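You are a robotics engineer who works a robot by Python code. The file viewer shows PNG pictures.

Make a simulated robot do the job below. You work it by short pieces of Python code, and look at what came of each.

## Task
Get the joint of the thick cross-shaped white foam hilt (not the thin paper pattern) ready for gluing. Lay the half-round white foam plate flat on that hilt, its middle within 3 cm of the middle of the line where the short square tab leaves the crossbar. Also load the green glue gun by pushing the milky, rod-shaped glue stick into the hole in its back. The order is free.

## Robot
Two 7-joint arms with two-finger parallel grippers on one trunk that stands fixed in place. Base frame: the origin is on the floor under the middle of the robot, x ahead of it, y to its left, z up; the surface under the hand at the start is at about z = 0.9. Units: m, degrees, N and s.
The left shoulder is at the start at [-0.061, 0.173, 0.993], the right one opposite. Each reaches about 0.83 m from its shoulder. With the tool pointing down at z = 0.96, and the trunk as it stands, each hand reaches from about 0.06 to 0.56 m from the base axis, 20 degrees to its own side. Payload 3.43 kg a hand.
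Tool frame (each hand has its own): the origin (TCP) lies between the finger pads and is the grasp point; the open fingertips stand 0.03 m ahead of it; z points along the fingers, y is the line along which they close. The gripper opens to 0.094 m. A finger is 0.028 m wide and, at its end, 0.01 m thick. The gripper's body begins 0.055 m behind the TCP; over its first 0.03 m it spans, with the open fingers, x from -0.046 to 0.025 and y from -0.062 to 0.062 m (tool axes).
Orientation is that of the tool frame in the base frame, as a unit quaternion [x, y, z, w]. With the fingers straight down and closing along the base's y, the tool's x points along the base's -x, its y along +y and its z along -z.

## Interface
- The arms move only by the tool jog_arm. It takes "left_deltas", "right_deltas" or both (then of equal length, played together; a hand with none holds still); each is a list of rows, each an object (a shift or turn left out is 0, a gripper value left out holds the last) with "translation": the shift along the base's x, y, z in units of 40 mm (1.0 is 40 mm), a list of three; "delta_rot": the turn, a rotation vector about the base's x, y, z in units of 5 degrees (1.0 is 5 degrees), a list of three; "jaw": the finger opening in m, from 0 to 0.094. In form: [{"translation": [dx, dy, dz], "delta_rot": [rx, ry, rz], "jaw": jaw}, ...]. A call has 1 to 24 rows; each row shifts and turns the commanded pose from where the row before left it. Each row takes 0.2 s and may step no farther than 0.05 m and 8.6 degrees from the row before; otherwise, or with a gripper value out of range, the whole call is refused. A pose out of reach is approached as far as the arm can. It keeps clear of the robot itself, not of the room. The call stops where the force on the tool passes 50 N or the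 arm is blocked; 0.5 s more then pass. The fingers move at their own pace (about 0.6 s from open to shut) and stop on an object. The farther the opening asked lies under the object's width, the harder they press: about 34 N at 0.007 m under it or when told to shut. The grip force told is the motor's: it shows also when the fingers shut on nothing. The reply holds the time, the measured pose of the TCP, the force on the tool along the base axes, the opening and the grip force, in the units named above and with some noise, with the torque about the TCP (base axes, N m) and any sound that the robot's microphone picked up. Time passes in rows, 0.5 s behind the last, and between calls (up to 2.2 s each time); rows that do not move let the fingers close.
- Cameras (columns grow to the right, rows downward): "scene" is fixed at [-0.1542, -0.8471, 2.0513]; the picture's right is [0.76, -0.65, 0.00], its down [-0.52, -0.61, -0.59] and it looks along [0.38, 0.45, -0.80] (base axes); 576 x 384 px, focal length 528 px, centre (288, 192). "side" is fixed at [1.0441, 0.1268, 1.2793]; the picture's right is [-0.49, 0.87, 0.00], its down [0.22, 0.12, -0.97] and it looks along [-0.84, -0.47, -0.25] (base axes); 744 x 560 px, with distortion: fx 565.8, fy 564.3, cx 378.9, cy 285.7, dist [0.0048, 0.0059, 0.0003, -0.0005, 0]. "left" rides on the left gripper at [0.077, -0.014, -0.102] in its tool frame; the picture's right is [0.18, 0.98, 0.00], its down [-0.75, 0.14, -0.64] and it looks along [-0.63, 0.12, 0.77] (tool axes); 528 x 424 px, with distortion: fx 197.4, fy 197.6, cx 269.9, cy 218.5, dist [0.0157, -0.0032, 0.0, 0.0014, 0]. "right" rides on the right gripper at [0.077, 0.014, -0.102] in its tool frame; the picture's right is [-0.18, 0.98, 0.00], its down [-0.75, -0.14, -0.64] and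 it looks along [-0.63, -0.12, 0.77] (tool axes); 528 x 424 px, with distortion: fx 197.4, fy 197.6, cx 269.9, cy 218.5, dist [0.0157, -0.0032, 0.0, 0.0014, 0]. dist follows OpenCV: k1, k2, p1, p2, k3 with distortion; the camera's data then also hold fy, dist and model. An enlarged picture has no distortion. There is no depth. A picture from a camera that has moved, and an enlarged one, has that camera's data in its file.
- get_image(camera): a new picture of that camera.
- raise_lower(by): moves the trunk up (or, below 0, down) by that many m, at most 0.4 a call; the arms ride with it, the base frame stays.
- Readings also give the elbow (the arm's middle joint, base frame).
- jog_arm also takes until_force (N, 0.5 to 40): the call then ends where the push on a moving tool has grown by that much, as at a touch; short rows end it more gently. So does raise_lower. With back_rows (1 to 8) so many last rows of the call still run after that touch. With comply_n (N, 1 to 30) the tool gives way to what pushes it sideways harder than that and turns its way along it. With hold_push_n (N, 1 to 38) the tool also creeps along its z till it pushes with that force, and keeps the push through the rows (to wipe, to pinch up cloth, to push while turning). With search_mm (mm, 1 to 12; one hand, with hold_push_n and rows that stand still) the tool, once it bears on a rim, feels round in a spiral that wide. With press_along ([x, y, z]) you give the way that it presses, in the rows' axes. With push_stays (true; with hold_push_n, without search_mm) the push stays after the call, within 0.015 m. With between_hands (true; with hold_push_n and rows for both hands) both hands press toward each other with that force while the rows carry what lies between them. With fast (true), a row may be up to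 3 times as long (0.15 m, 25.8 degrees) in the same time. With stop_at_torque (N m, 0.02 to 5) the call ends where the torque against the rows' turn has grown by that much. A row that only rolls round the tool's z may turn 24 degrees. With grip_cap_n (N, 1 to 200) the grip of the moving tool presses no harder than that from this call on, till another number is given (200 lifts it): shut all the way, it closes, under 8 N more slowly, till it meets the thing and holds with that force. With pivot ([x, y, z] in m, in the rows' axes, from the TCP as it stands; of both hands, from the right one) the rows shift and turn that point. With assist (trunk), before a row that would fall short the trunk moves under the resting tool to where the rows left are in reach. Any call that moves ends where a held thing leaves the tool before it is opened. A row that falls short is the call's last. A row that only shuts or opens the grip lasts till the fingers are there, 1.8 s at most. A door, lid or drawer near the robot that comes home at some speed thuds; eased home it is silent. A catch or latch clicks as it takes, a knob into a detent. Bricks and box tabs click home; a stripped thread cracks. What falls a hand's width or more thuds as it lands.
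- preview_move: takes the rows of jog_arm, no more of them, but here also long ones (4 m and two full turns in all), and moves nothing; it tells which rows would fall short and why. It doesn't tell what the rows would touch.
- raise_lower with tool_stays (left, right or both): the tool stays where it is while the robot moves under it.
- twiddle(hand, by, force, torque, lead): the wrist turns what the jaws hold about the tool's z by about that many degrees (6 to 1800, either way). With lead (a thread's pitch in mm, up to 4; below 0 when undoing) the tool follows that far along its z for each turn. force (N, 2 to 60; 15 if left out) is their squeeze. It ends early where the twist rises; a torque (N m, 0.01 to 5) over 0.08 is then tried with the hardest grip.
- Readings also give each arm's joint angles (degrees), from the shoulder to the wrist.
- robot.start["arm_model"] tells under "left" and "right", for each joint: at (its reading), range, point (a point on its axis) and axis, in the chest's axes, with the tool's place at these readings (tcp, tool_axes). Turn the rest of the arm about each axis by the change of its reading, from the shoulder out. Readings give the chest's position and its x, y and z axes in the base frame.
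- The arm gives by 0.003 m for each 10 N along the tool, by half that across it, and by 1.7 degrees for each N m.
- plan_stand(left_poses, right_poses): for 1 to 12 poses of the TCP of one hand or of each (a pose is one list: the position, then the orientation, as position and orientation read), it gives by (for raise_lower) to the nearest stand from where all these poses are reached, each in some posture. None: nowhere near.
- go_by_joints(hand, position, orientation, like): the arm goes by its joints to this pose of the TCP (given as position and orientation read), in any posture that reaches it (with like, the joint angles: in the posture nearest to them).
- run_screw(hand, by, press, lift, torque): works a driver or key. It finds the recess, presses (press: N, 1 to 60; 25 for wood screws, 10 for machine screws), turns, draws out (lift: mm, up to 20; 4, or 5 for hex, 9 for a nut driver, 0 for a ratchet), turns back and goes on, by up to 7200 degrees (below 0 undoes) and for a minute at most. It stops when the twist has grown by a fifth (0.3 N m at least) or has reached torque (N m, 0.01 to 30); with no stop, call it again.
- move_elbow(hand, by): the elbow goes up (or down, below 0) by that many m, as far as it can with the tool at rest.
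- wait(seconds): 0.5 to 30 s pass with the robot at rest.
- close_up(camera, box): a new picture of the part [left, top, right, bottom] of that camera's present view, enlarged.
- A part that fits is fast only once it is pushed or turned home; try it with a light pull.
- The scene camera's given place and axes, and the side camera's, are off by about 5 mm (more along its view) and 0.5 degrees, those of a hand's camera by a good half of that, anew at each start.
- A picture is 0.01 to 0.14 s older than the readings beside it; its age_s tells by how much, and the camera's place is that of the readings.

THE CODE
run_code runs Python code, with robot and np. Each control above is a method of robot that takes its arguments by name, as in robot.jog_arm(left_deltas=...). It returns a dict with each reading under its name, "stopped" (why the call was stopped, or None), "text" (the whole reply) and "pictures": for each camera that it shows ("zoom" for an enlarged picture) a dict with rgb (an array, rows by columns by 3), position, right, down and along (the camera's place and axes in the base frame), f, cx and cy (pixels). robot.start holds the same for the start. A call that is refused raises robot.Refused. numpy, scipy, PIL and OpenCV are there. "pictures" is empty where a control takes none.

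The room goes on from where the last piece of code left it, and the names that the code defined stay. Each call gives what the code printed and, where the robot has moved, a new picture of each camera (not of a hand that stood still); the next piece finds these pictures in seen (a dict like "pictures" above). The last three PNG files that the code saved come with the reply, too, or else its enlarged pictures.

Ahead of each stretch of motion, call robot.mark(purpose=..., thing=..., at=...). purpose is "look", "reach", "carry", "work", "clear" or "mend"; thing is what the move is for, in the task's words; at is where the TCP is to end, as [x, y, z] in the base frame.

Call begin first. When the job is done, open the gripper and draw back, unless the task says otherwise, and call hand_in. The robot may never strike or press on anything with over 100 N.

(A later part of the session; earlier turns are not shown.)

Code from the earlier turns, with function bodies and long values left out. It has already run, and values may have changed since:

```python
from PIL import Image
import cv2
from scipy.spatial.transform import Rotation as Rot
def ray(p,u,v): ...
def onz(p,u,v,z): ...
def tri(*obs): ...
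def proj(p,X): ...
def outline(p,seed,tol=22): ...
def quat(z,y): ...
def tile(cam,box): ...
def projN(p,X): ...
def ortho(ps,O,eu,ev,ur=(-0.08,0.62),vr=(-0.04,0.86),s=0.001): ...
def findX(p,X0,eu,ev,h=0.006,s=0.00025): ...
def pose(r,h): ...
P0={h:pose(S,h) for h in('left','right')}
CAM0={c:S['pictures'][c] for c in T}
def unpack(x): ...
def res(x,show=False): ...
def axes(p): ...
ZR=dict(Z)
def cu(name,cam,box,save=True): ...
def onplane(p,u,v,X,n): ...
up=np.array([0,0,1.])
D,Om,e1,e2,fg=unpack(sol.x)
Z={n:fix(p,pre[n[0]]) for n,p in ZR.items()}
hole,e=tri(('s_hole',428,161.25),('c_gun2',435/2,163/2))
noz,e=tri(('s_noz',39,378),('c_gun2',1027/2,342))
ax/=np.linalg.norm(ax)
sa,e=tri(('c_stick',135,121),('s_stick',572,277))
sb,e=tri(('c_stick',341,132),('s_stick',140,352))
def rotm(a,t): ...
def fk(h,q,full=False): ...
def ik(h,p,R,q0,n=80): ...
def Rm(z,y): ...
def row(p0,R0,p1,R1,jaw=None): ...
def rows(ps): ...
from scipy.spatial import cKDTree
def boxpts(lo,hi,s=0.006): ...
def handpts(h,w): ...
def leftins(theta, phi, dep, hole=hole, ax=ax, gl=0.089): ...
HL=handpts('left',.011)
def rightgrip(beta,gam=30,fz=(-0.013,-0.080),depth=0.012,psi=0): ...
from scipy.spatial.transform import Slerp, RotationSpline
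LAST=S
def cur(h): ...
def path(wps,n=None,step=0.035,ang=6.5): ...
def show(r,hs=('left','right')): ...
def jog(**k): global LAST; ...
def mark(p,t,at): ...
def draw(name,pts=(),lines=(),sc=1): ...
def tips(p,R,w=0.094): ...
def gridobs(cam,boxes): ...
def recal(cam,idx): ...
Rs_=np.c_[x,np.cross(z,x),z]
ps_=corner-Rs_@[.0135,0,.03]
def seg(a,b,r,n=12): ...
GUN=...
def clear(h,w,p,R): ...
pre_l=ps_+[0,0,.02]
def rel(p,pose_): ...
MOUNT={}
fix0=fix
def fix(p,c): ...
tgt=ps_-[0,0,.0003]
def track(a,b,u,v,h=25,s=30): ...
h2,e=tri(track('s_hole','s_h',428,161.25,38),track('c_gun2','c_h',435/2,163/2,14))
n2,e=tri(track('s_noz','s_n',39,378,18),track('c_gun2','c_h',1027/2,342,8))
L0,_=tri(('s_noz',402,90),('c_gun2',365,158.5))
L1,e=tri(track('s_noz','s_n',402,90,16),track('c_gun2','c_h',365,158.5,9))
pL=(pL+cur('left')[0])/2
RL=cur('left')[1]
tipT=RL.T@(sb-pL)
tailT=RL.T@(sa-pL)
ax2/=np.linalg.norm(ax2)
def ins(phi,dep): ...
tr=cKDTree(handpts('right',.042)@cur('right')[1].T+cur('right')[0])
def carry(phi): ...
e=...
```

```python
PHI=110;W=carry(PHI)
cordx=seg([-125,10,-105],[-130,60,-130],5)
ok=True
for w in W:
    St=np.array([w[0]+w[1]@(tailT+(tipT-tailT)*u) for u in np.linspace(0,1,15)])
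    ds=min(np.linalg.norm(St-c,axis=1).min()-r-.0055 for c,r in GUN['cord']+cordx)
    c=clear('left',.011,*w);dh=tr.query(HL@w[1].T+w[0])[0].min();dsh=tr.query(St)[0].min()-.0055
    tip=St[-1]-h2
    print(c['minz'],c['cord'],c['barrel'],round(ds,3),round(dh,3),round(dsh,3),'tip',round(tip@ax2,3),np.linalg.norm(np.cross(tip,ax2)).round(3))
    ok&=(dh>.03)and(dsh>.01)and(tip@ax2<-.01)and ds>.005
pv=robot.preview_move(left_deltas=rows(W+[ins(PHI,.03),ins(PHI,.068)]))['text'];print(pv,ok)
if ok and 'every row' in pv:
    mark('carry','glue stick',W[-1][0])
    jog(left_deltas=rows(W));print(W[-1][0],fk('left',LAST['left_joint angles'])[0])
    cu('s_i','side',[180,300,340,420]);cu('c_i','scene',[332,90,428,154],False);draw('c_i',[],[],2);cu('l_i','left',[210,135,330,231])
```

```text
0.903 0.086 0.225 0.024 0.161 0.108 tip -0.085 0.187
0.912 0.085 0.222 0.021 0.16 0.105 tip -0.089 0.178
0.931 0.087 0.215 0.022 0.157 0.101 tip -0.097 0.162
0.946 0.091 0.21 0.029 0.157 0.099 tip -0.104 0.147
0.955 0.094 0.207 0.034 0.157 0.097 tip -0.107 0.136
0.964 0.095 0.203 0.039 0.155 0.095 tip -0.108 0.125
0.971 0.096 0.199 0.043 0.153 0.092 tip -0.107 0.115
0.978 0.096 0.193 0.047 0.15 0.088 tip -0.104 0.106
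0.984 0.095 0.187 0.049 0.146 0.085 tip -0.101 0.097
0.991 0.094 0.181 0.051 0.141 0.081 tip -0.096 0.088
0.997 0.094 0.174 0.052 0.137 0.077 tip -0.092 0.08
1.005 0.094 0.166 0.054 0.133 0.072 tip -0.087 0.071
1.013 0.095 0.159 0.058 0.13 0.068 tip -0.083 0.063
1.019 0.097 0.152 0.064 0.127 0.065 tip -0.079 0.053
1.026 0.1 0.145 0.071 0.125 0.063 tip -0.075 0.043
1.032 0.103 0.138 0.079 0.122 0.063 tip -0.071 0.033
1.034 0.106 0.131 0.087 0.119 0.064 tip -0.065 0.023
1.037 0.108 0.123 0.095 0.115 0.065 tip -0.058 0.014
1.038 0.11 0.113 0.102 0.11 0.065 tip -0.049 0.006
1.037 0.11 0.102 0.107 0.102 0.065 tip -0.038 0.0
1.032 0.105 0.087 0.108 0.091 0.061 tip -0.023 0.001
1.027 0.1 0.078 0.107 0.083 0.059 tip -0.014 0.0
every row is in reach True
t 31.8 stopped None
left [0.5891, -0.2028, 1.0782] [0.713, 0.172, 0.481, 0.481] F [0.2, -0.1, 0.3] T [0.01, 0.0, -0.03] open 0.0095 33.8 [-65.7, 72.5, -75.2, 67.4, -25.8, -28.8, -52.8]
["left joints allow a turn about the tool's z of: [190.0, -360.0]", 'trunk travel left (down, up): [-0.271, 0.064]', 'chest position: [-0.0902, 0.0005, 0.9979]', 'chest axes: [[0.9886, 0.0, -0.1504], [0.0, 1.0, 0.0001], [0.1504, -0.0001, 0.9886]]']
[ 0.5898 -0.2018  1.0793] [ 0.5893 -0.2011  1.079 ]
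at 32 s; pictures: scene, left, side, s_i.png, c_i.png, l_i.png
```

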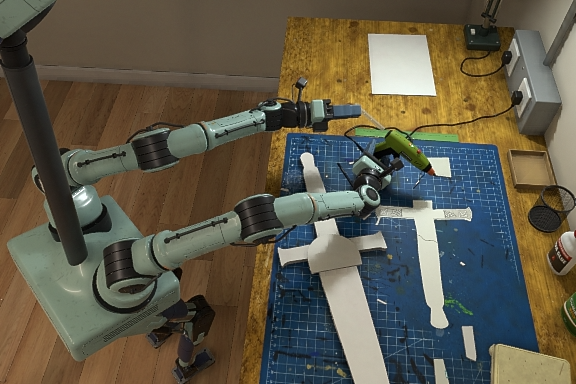

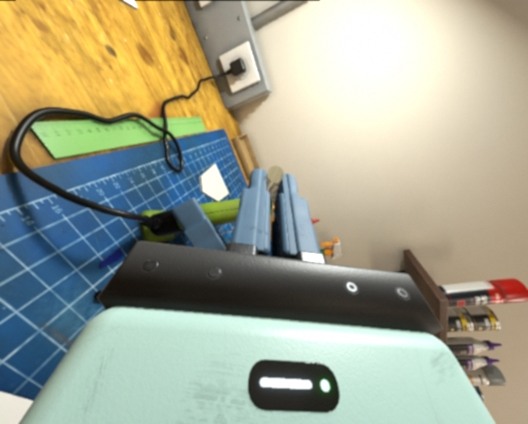

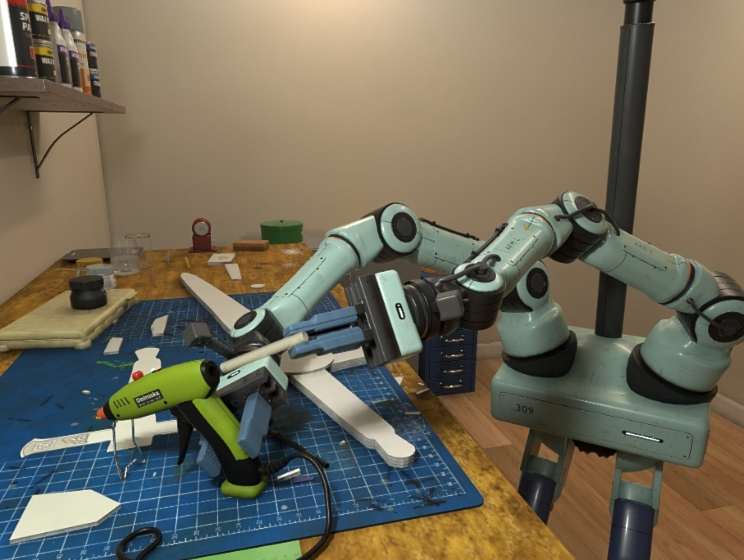

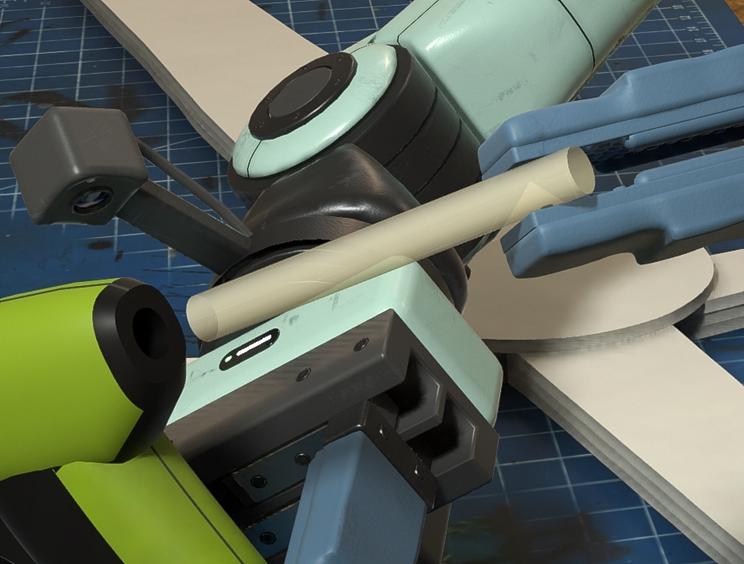

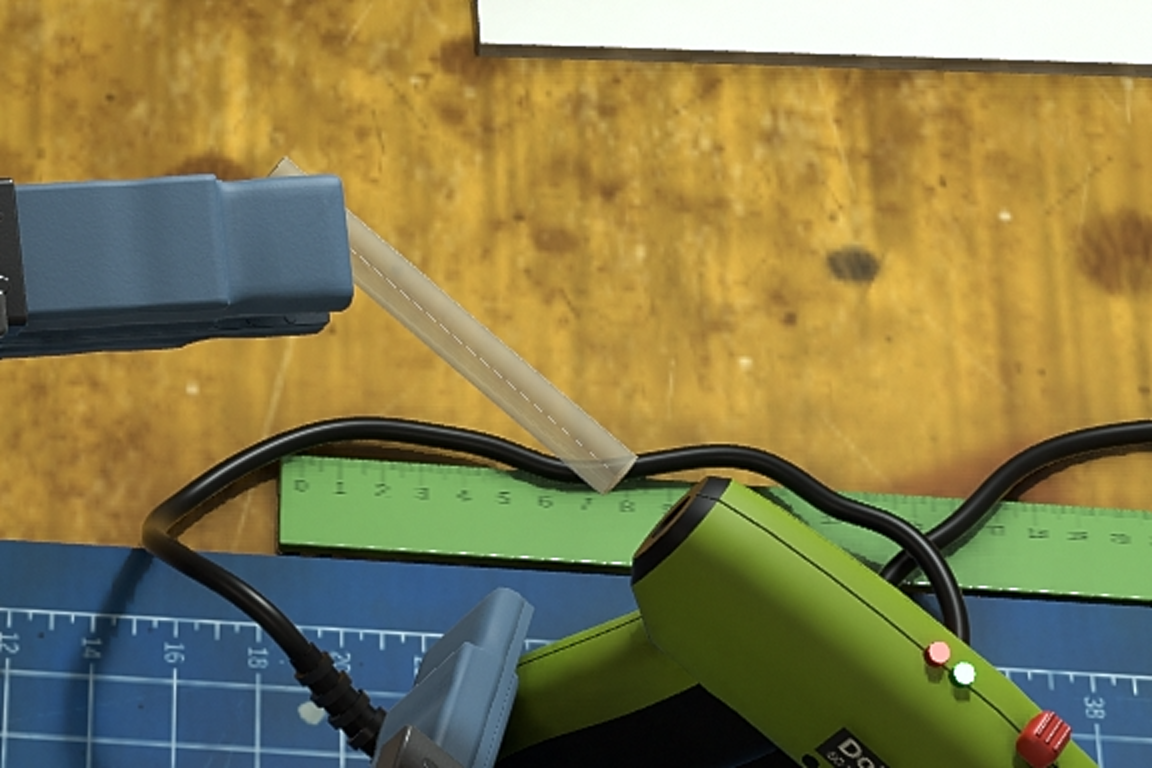

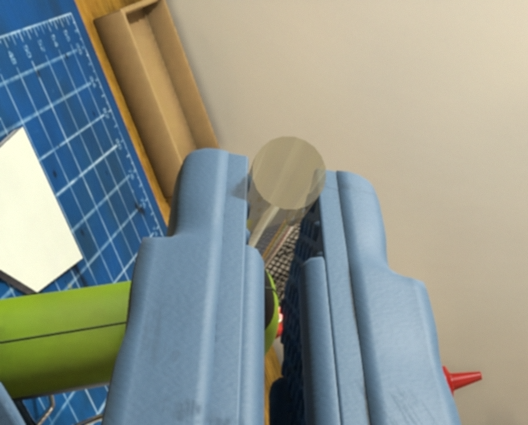

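```python
nn=np.cross(up,ax2);nn/=np.linalg.norm(nn);uu=np.cross(ax2,nn);B=np.c_[ax2,nn,uu]
tip,e=tri(('s_i',202,319),('c_i',621/2,473.5/2));print((tip-h2)@B*1000,e)
tail,e=tri(('s_i',581,170),('c_i',271/2,174.5/2));print((tail-h2)@B*1000,e)
def ring(c,r,a=ax2,n=16):
    b1=np.cross(up,a);b1/=np.linalg.norm(b1);b2=np.cross(a,b1);return [c+r*(b1*np.cos(t)+b2*np.sin(t)) for t in np.linspace(0,2*np.pi,n,endpoint=False)]
def crop(name,X,half,sc,pts,gam=.6):
    p=Z[name];c=proj(p,X).astype(int);x0,y0=max(c[0]-half,0),max(c[1]-half,0)
    im=cv2.resize((255*(p['rgb'][y0:y0+2*half,x0:x0+2*half]/255.)**gam).astype(np.uint8),None,fx=sc,fy=sc,interpolation=cv2.INTER_CUBIC)
    for P in pts:cv2.circle(im,tuple(int(v) for v in np.round(((proj(p,P)-[x0,y0])*sc-.5)*16)),24,(255,0,0),-1,cv2.LINE_AA,4)
    print(name,'crop origin',x0,y0,'scale',sc);return im
cu('s_h2','side',[140,345,264,438],False)
pts=ring(h2,.0062)+ring(tip,.0055)
Image.fromarray(np.hstack([crop('s_h2',(tip+h2)/2,90,4,pts),crop('c_i',(tip+h2)/2,45,8,pts)])).save('al.png')
cu('r_i','right',[0,0,176,141],False);draw('r_i',ring(tip,.0055)+ring(h2,.0062),[],2)
```

```text
[-14.2729   1.6771  -0.7286] [0. 0.]
[-114.1817   -0.3572   -0.9492] [0.0002 0.0002]
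s_h2 crop origin 378 59 scale 4
c_i crop origin 277 203 scale 8
at 32 s; pictures: al.png, r_i.png
```

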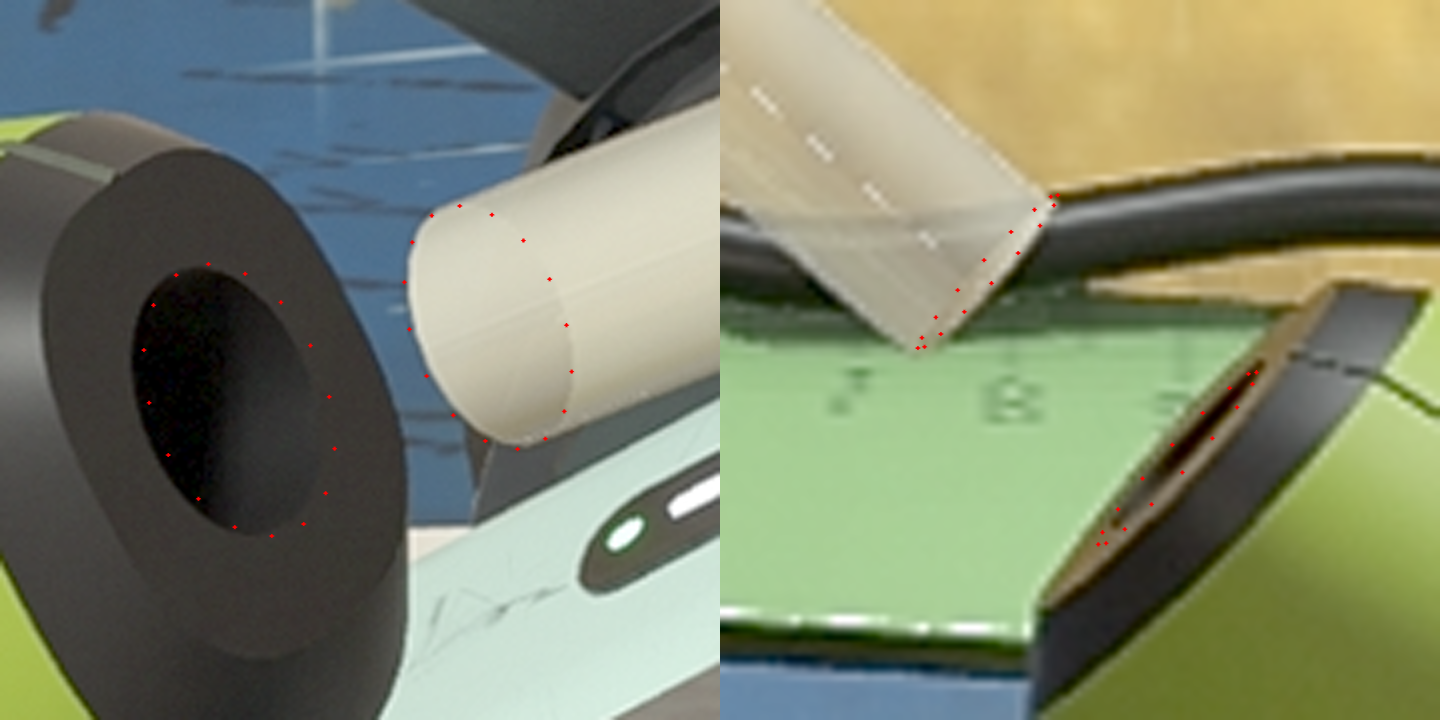

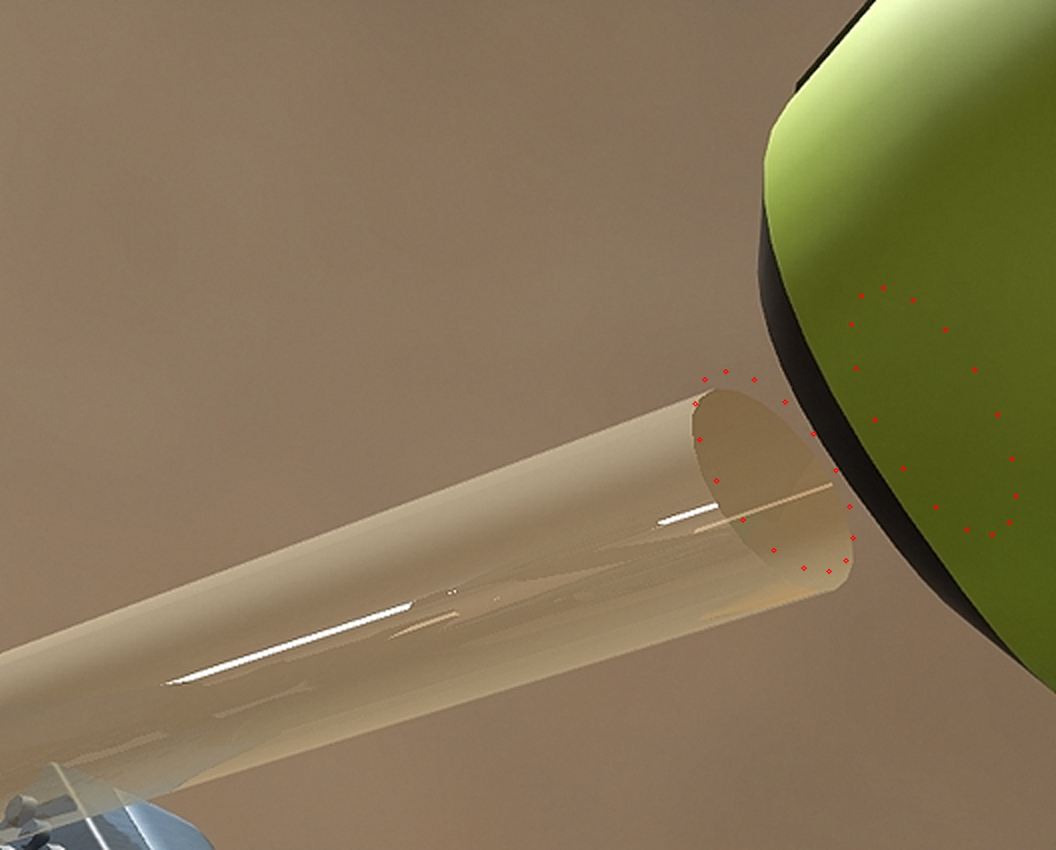

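```python
h3,e=tri(('s_h2',435,159.4),('c_i',335.6,258.4));print((h3-h2)@B*1000,e)
ax3=ax.copy()*.5+ax2*.5;ax3/=np.linalg.norm(ax3);print(ax,ax2)
nn=np.cross(up,ax3);nn/=np.linalg.norm(nn);uu=np.cross(ax3,nn);B=np.c_[ax3,nn,uu]
print((tip-h3)@B*1000,(tail-h3)@B*1000)
p,R=W[-1];a=(tip-tail)/np.linalg.norm(tip-tail);dR=Rot.from_rotvec(np.cross(a,ax3)).as_matrix()
p1=h3-ax3*.003-dR@(tip-p);R1=dR@R;print(p1-p)
mark('work','glue stick',p1+ax3*.06)
jog(left_deltas=rows(path([(p,R),(p1,R1)],n=4)),until_force=4)
def look():
    cu('s_i','side',[180,300,340,420]);cu('s_h2','side',[140,345,264,438],False);cu('c_i','scene',[332,90,428,154],False)
look();t1=h3-ax3*.003;pts=ring(t1,.0055)+ring(t1-ax3*.01,.0055)
Image.fromarray(np.hstack([crop('s_h2',t1,90,4,pts),crop('c_i',t1,45,8,pts)])).save('al.png')
draw('s_i',ring(t1-ax3*.1,.0055))
```

```text
[-0.0157  0.9568  0.3051] [0.0001 0.0001]
[ 0.2546 -0.8697 -0.4227] [ 0.2542 -0.8679 -0.4268]
[-14.2596   0.7193  -1.0014] [-114.1685   -1.3218   -0.9957]
[ 0.0041 -0.0094 -0.0037]
t 33.3 stopped None
left [0.593, -0.2108, 1.0762] [0.718, 0.166, 0.472, 0.485] F [-0.7, 0.1, -0.5] T [0.01, -0.02, -0.02] open 0.0095 33.9 [-63.7, 72.6, -73.2, 63.8, -28.5, -27.7, -51.2]
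["left joints allow a turn about the tool's z of: [190.0, -360.0]", 'trunk travel left (down, up): [-0.271, 0.064]', 'chest position: [-0.0902, 0.0005, 0.9979]', 'chest axes: [[0.9886, 0.0, -0.1505], [0.0, 1.0, 0.0001], [0.1505, -0.0001, 0.9886]]']
s_h2 crop origin 358 64 scale 4
c_i crop origin 285 209 scale 8
at 33 s; pictures: scene, left, side, al.png, s_i.png
```

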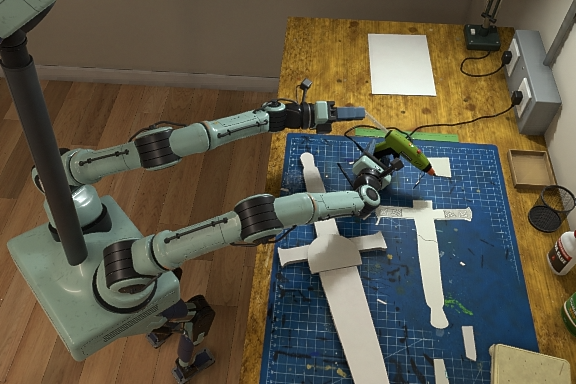

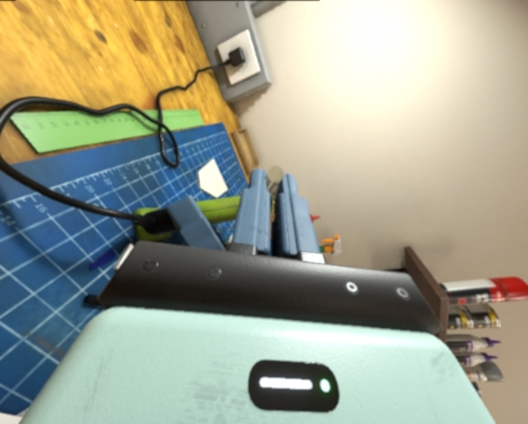

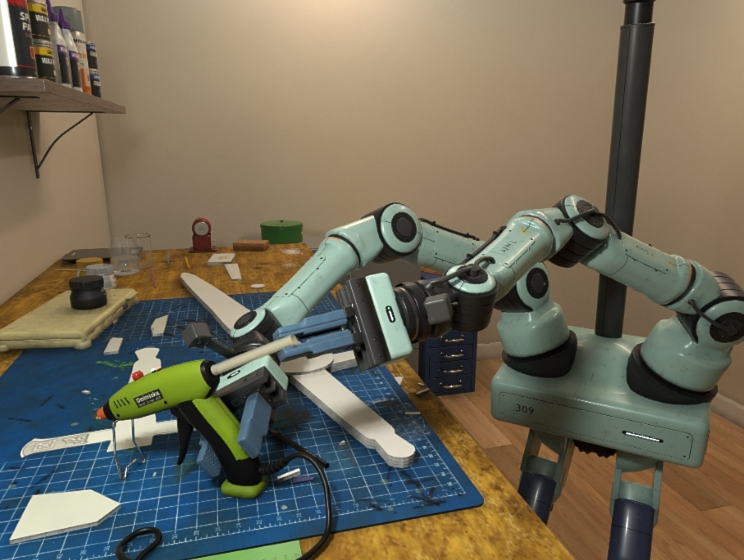

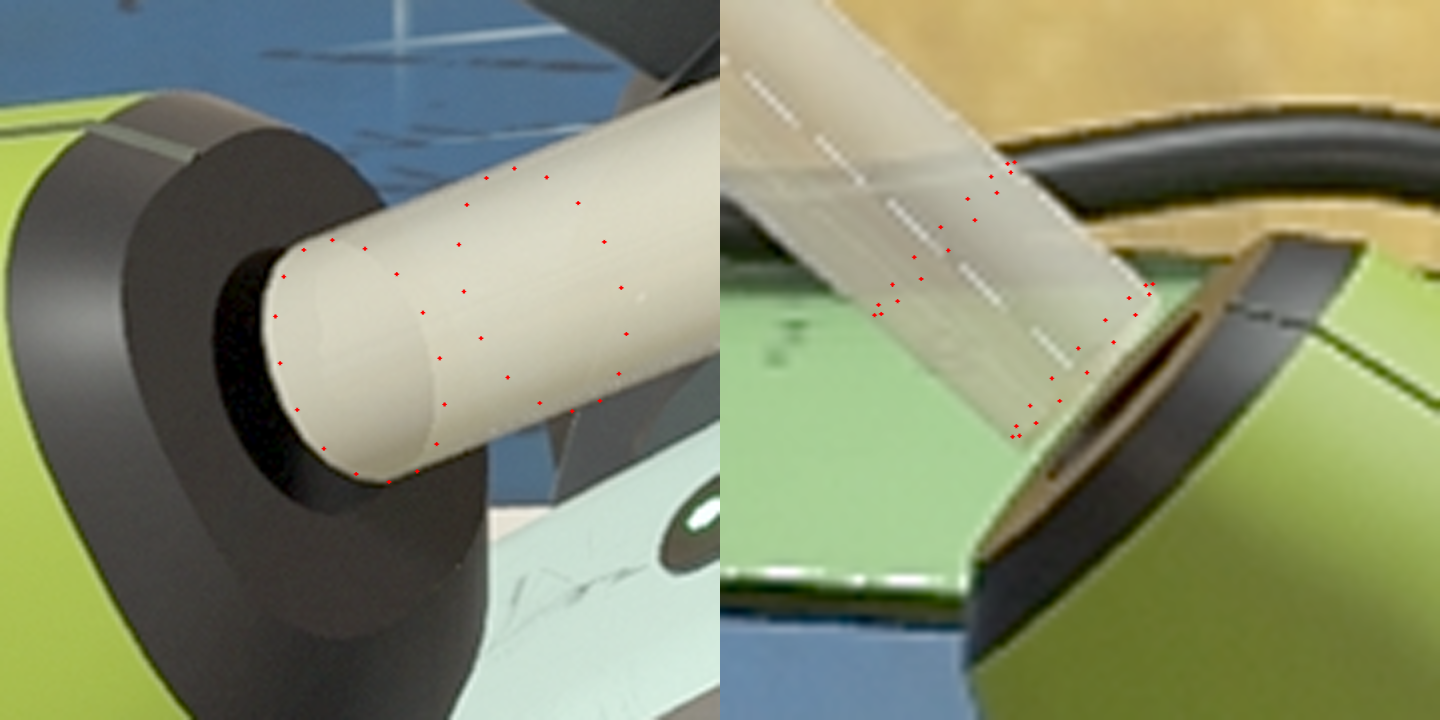

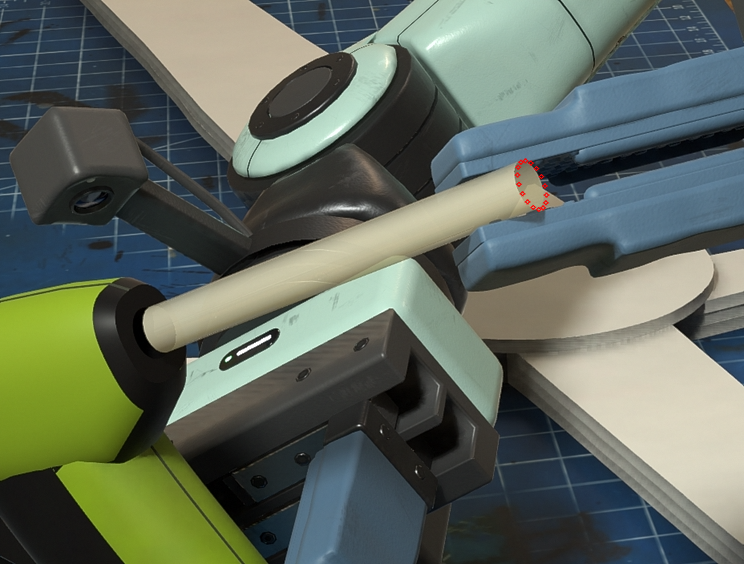

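```python
fk0=fk('left',LAST['left_joint angles'])[0];pm0=cur('left')[0]
def stat():
    print('depth fk',((fk('left',LAST['left_joint angles'])[0]-fk0)@B*1000-[2.3,0,0]).round(1),'meas',((cur('left')[0]-pm0)@B*1000-[2.3,0,0]).round(1),'FL',(np.array(LAST['left_force'])@B).round(1),'FR',(np.array(LAST['right_force'])@B).round(1),LAST['right_position'],LAST['right_opening'])
def along(mm,n): return [{'translation':[float(v) for v in ax3*mm/n/40]} for _ in range(n)]
jog(left_deltas=along(6,3)+along(24,7),until_force=5);stat();look();draw('c_i',[],[],2)
```

```text
t 34.8 stopped stopped in row 5 (left hand): the force on the tool changed by as much as was asked; the commanded pose now lies on the row's line, as far along as the tool got
left [0.5926, -0.2143, 1.0736] [0.717, 0.167, 0.472, 0.484] F [0.3, 0.0, 1.2] T [0.03, -0.02, 0.02] open 0.0095 33.8 [-63.7, 73.0, -73.1, 63.3, -28.0, -27.2, -51.4]
["left joints allow a turn about the tool's z of: [190.0, -360.0]", 'trunk travel left (down, up): [-0.271, 0.064]', 'chest position: [-0.0904, 0.0006, 0.9978]', 'chest axes: [[0.9886, 0.0, -0.1503], [0.0, 1.0, 0.0], [0.1503, 0.0, 0.9886]]', "stopped in row 5 (left hand): the force on the tool changed by as much as was asked; the commanded pose now lies on the row's line, as far along as the tool got"]
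depth fk [ 1.4 -1.4  0.1] meas [ 1.7 -1.4 -1. ] FL [-0.4  0.3  1.1] FR [-0.  -0.6  0.4] [0.6312, -0.2896, 0.9551] 0.0419
at 35 s; pictures: scene, left, side, s_i.png, c_i.png
```

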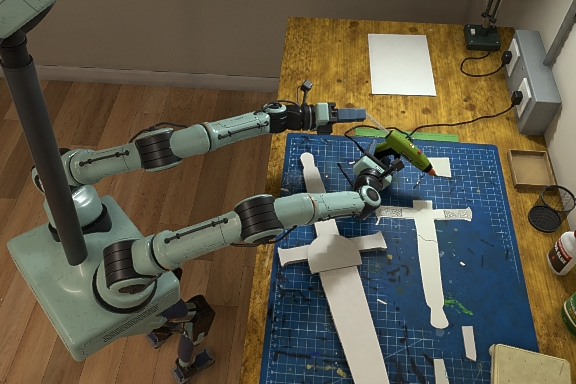

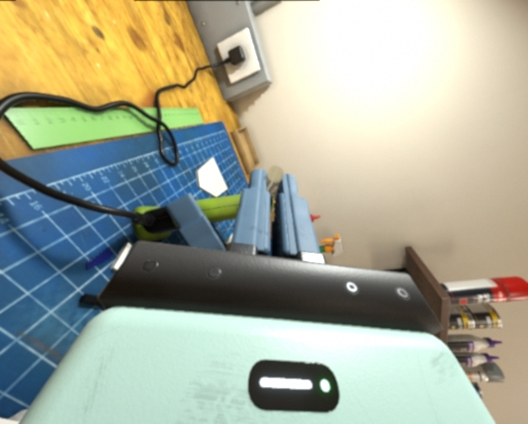

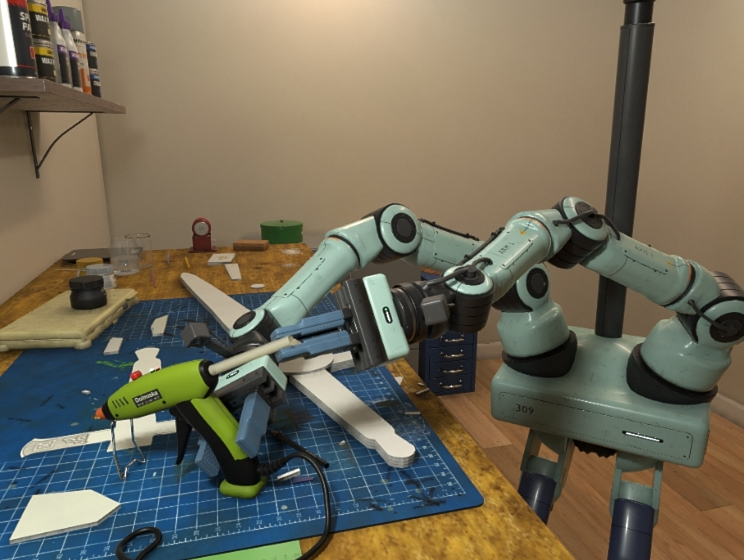

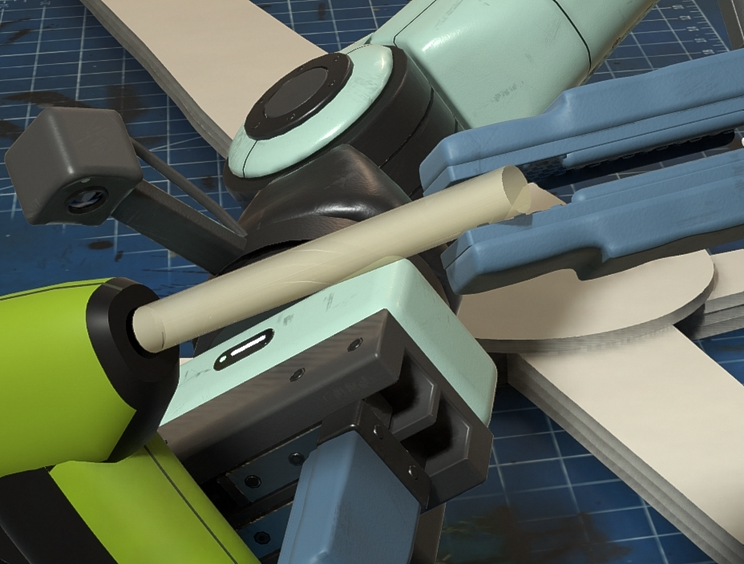

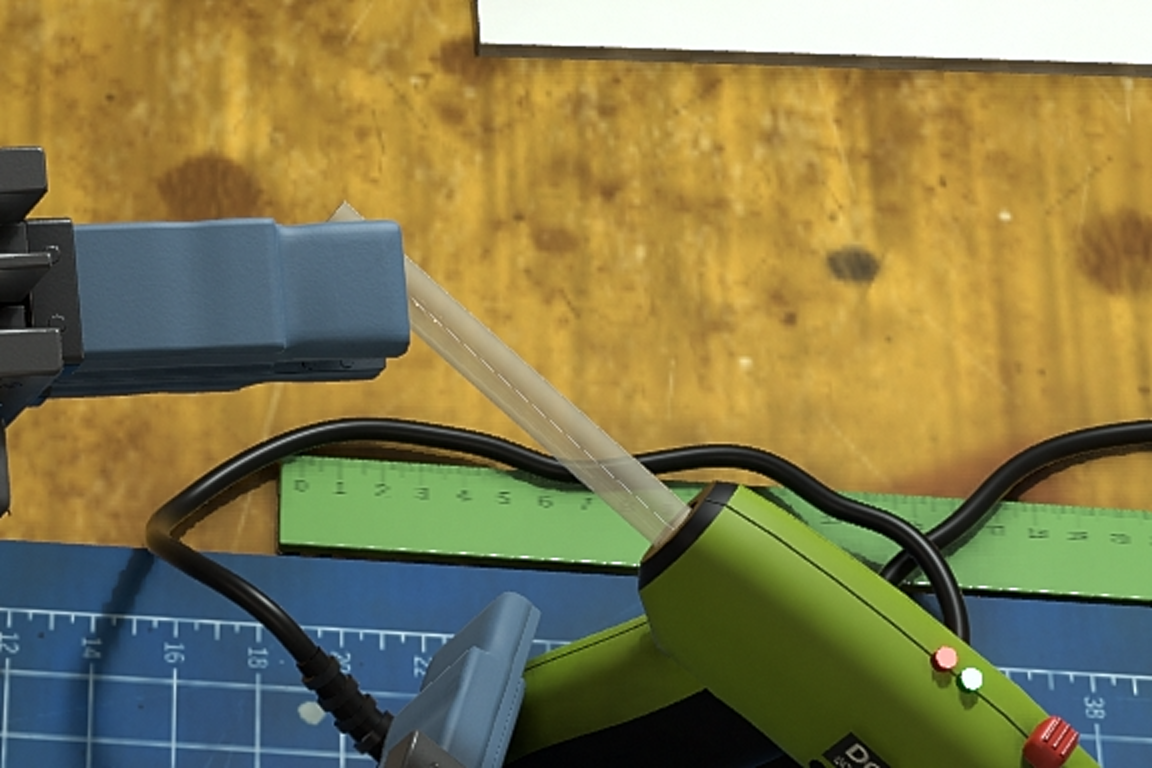

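```python
Image.fromarray(np.hstack([crop('s_h2',h3,90,4,[],.45),crop('c_i',h3,45,8,[],.6)])).save('al.png')
cu('l_i','left',[210,135,330,231]);cu('r_i','right',[0,0,176,141],False);draw('r_i',[],[],2)
```

```text
s_h2 crop origin 344 69 scale 4
c_i crop origin 290 213 scale 8
at 35 s; pictures: al.png, l_i.png, r_i.png
```

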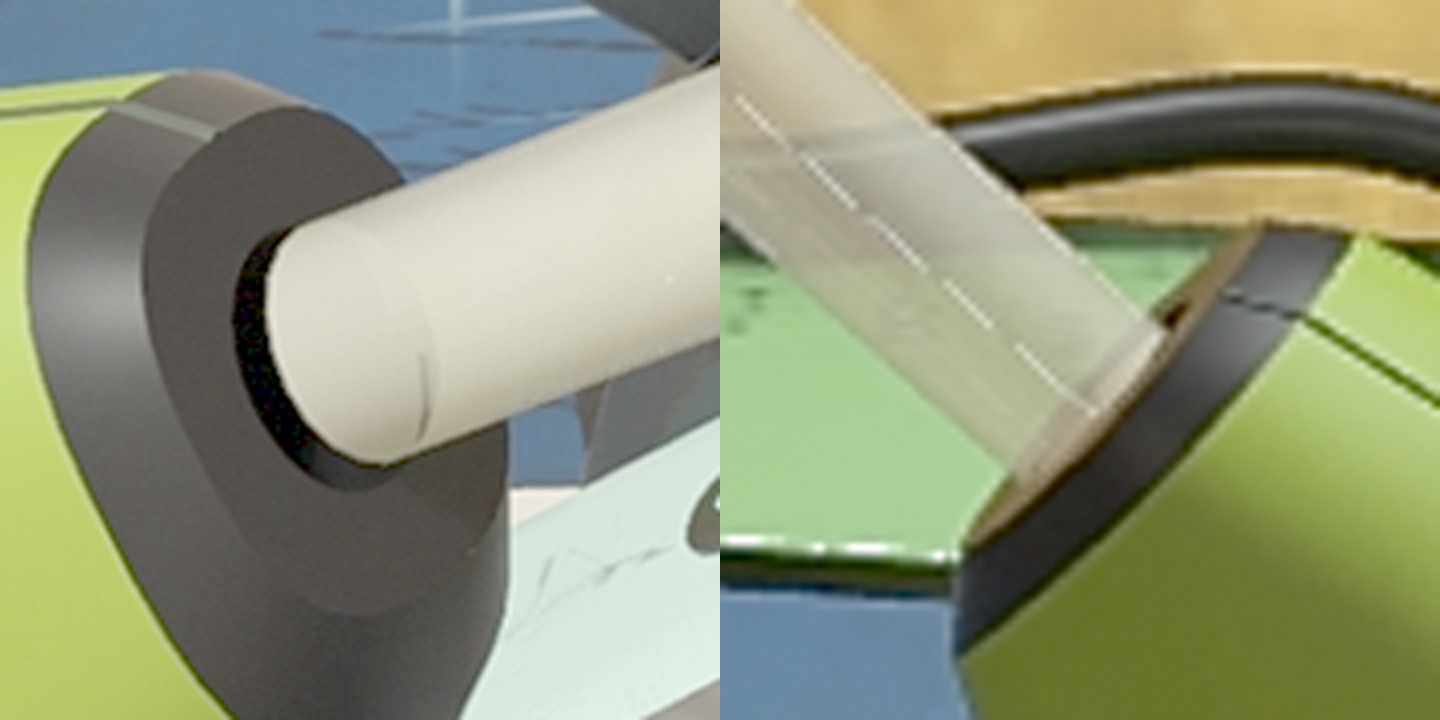

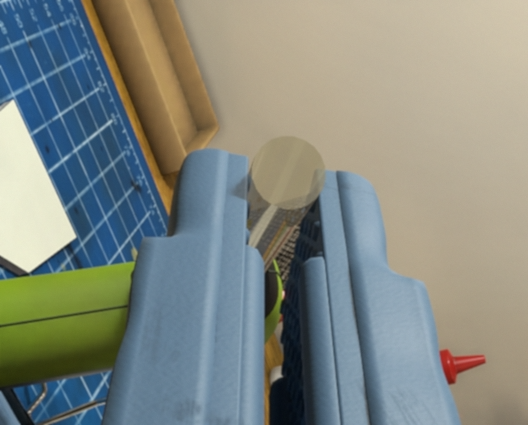

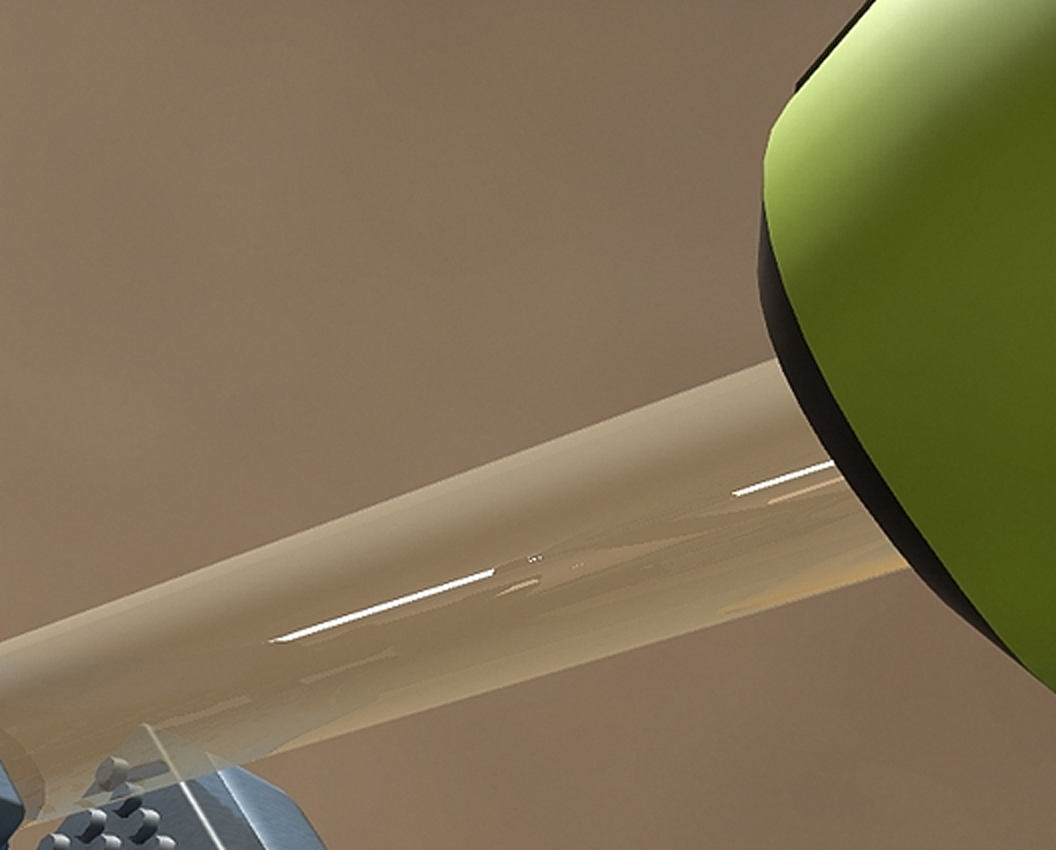

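```python
hc=h3+ax3*.0018
Hh=onplane(Z['s_h2'],344+328/4,69+356.5/4,hc,ax3);Tt=onplane(Z['s_h2'],344+352/4,69+343/4,hc,ax3);off=Tt-Hh;print(off@B*1000,(Hh-h3)@B*1000)
def shift(v,n): return [{'translation':[float(x) for x in np.array(v)/n/.04]} for _ in range(n)]
jog(left_deltas=shift(-off,2),until_force=5);stat();look()
Image.fromarray(np.hstack([crop('s_h2',h3,90,4,[],.45),crop('c_i',h3,45,8,[],.6)])).save('al.png')
```

```text
[ 0.     -1.9313 -0.1743] [ 1.8    -0.4492  0.6839]
t 35.6 stopped None
left [0.5951, -0.2145, 1.074] [0.717, 0.166, 0.472, 0.485] F [0.4, -1.0, -0.9] T [0.01, 0.0, 0.0] open 0.0095 34.1 [-63.2, 72.9, -72.8, 62.7, -28.5, -27.1, -51.1]
["left joints allow a turn about the tool's z of: [190.0, -360.0]", 'trunk travel left (down, up): [-0.271, 0.064]', 'chest position: [-0.0904, 0.0006, 0.9978]', 'chest axes: [[0.9886, 0.0, -0.1503], [0.0, 1.0, 0.0], [0.1503, 0.0, 0.9886]]']
depth fk [1.2 0.7 0.1] meas [ 2.4  1.  -0.2] FL [ 1.4  0.1 -0.4] FR [ 0.8 -1.6 -0.7] [0.6313, -0.2893, 0.9551] 0.0419
s_h2 crop origin 344 69 scale 4
c_i crop origin 290 213 scale 8
at 36 s; pictures: scene, side, s_i.png, al.png
```

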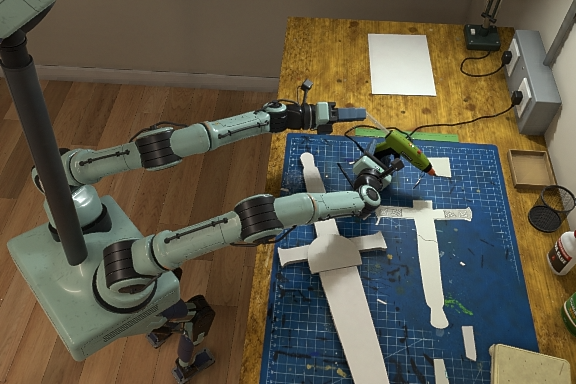

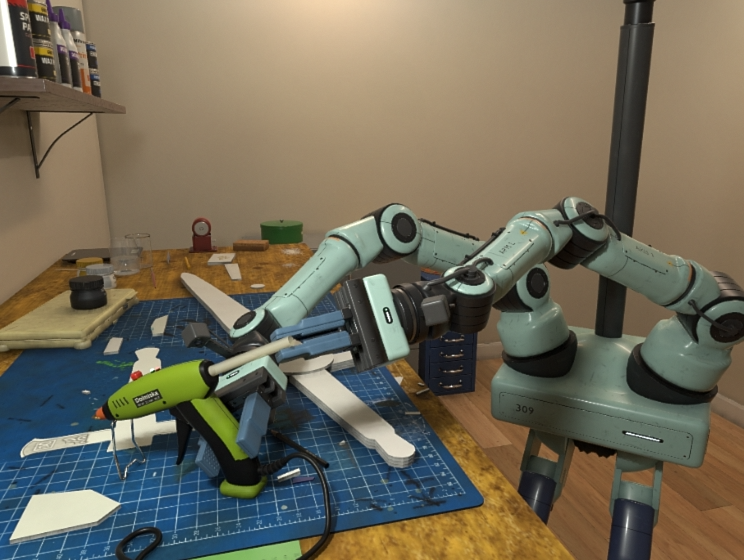

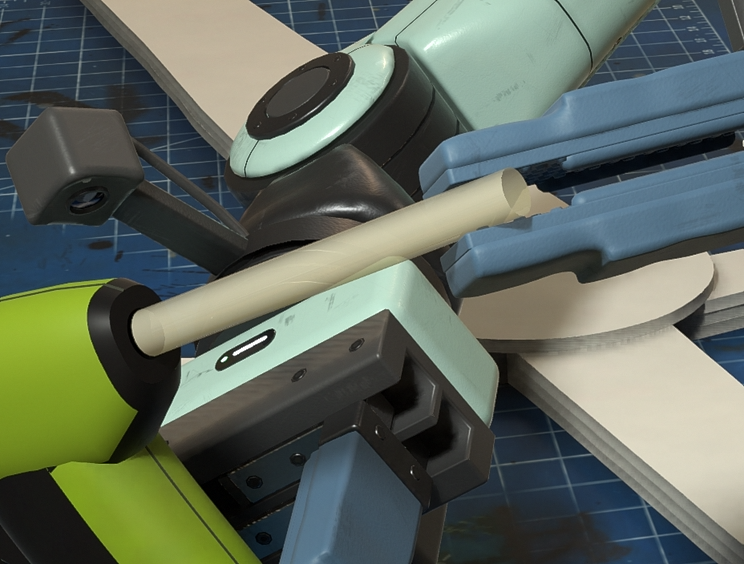

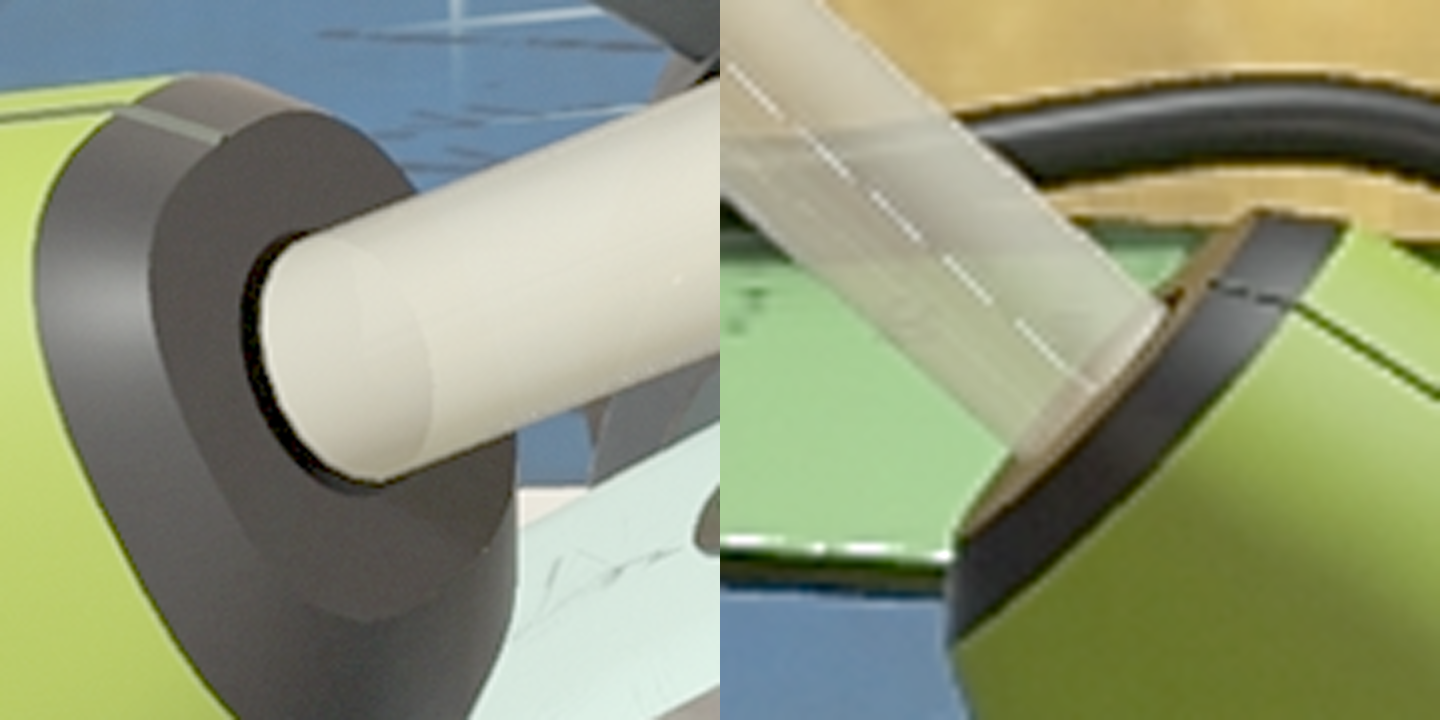

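```python
Hh=onplane(Z['s_h2'],344+335/4,69+362.5/4,hc,ax3);Tt=onplane(Z['s_h2'],344+347/4,69+359/4,hc,ax3);off=Tt-Hh;print(off@B*1000,(Hh-h3)@B*1000)
jog(left_deltas=shift(-off*1.1+ax3*.0003,1),until_force=5);stat();look()
Image.fromarray(np.hstack([crop('s_h2',h3,90,4,[],.45),crop('c_i',h3,45,8,[],.6)])).save('al.png')
```

```text
[-0.     -0.8612 -0.2042] [ 1.8    -0.6946  0.2772]
t 36.2 stopped None
left [0.5953, -0.2154, 1.0743] [0.718, 0.166, 0.472, 0.484] F [-0.5, -1.0, -0.5] T [0.01, -0.01, 0.02] open 0.0095 34.7 [-63.0, 72.9, -72.7, 62.3, -28.8, -26.9, -50.9]
["left joints allow a turn about the tool's z of: [190.0, -360.0]", 'trunk travel left (down, up): [-0.271, 0.064]', 'chest position: [-0.0904, 0.0006, 0.9978]', 'chest axes: [[0.9886, 0.0, -0.1503], [0.0, 1.0, 0.0], [0.1503, 0.0, 0.9886]]']
depth fk [1.5 1.4 0.6] meas [3.1 0.9 0.4] FL [ 1.  -0.8 -0.1] FR [-0.9 -0.5 -0.6] [0.6313, -0.2893, 0.9551] 0.0419
s_h2 crop origin 344 69 scale 4
c_i crop origin 290 213 scale 8
at 36 s; pictures: scene, side, s_i.png, al.png
```

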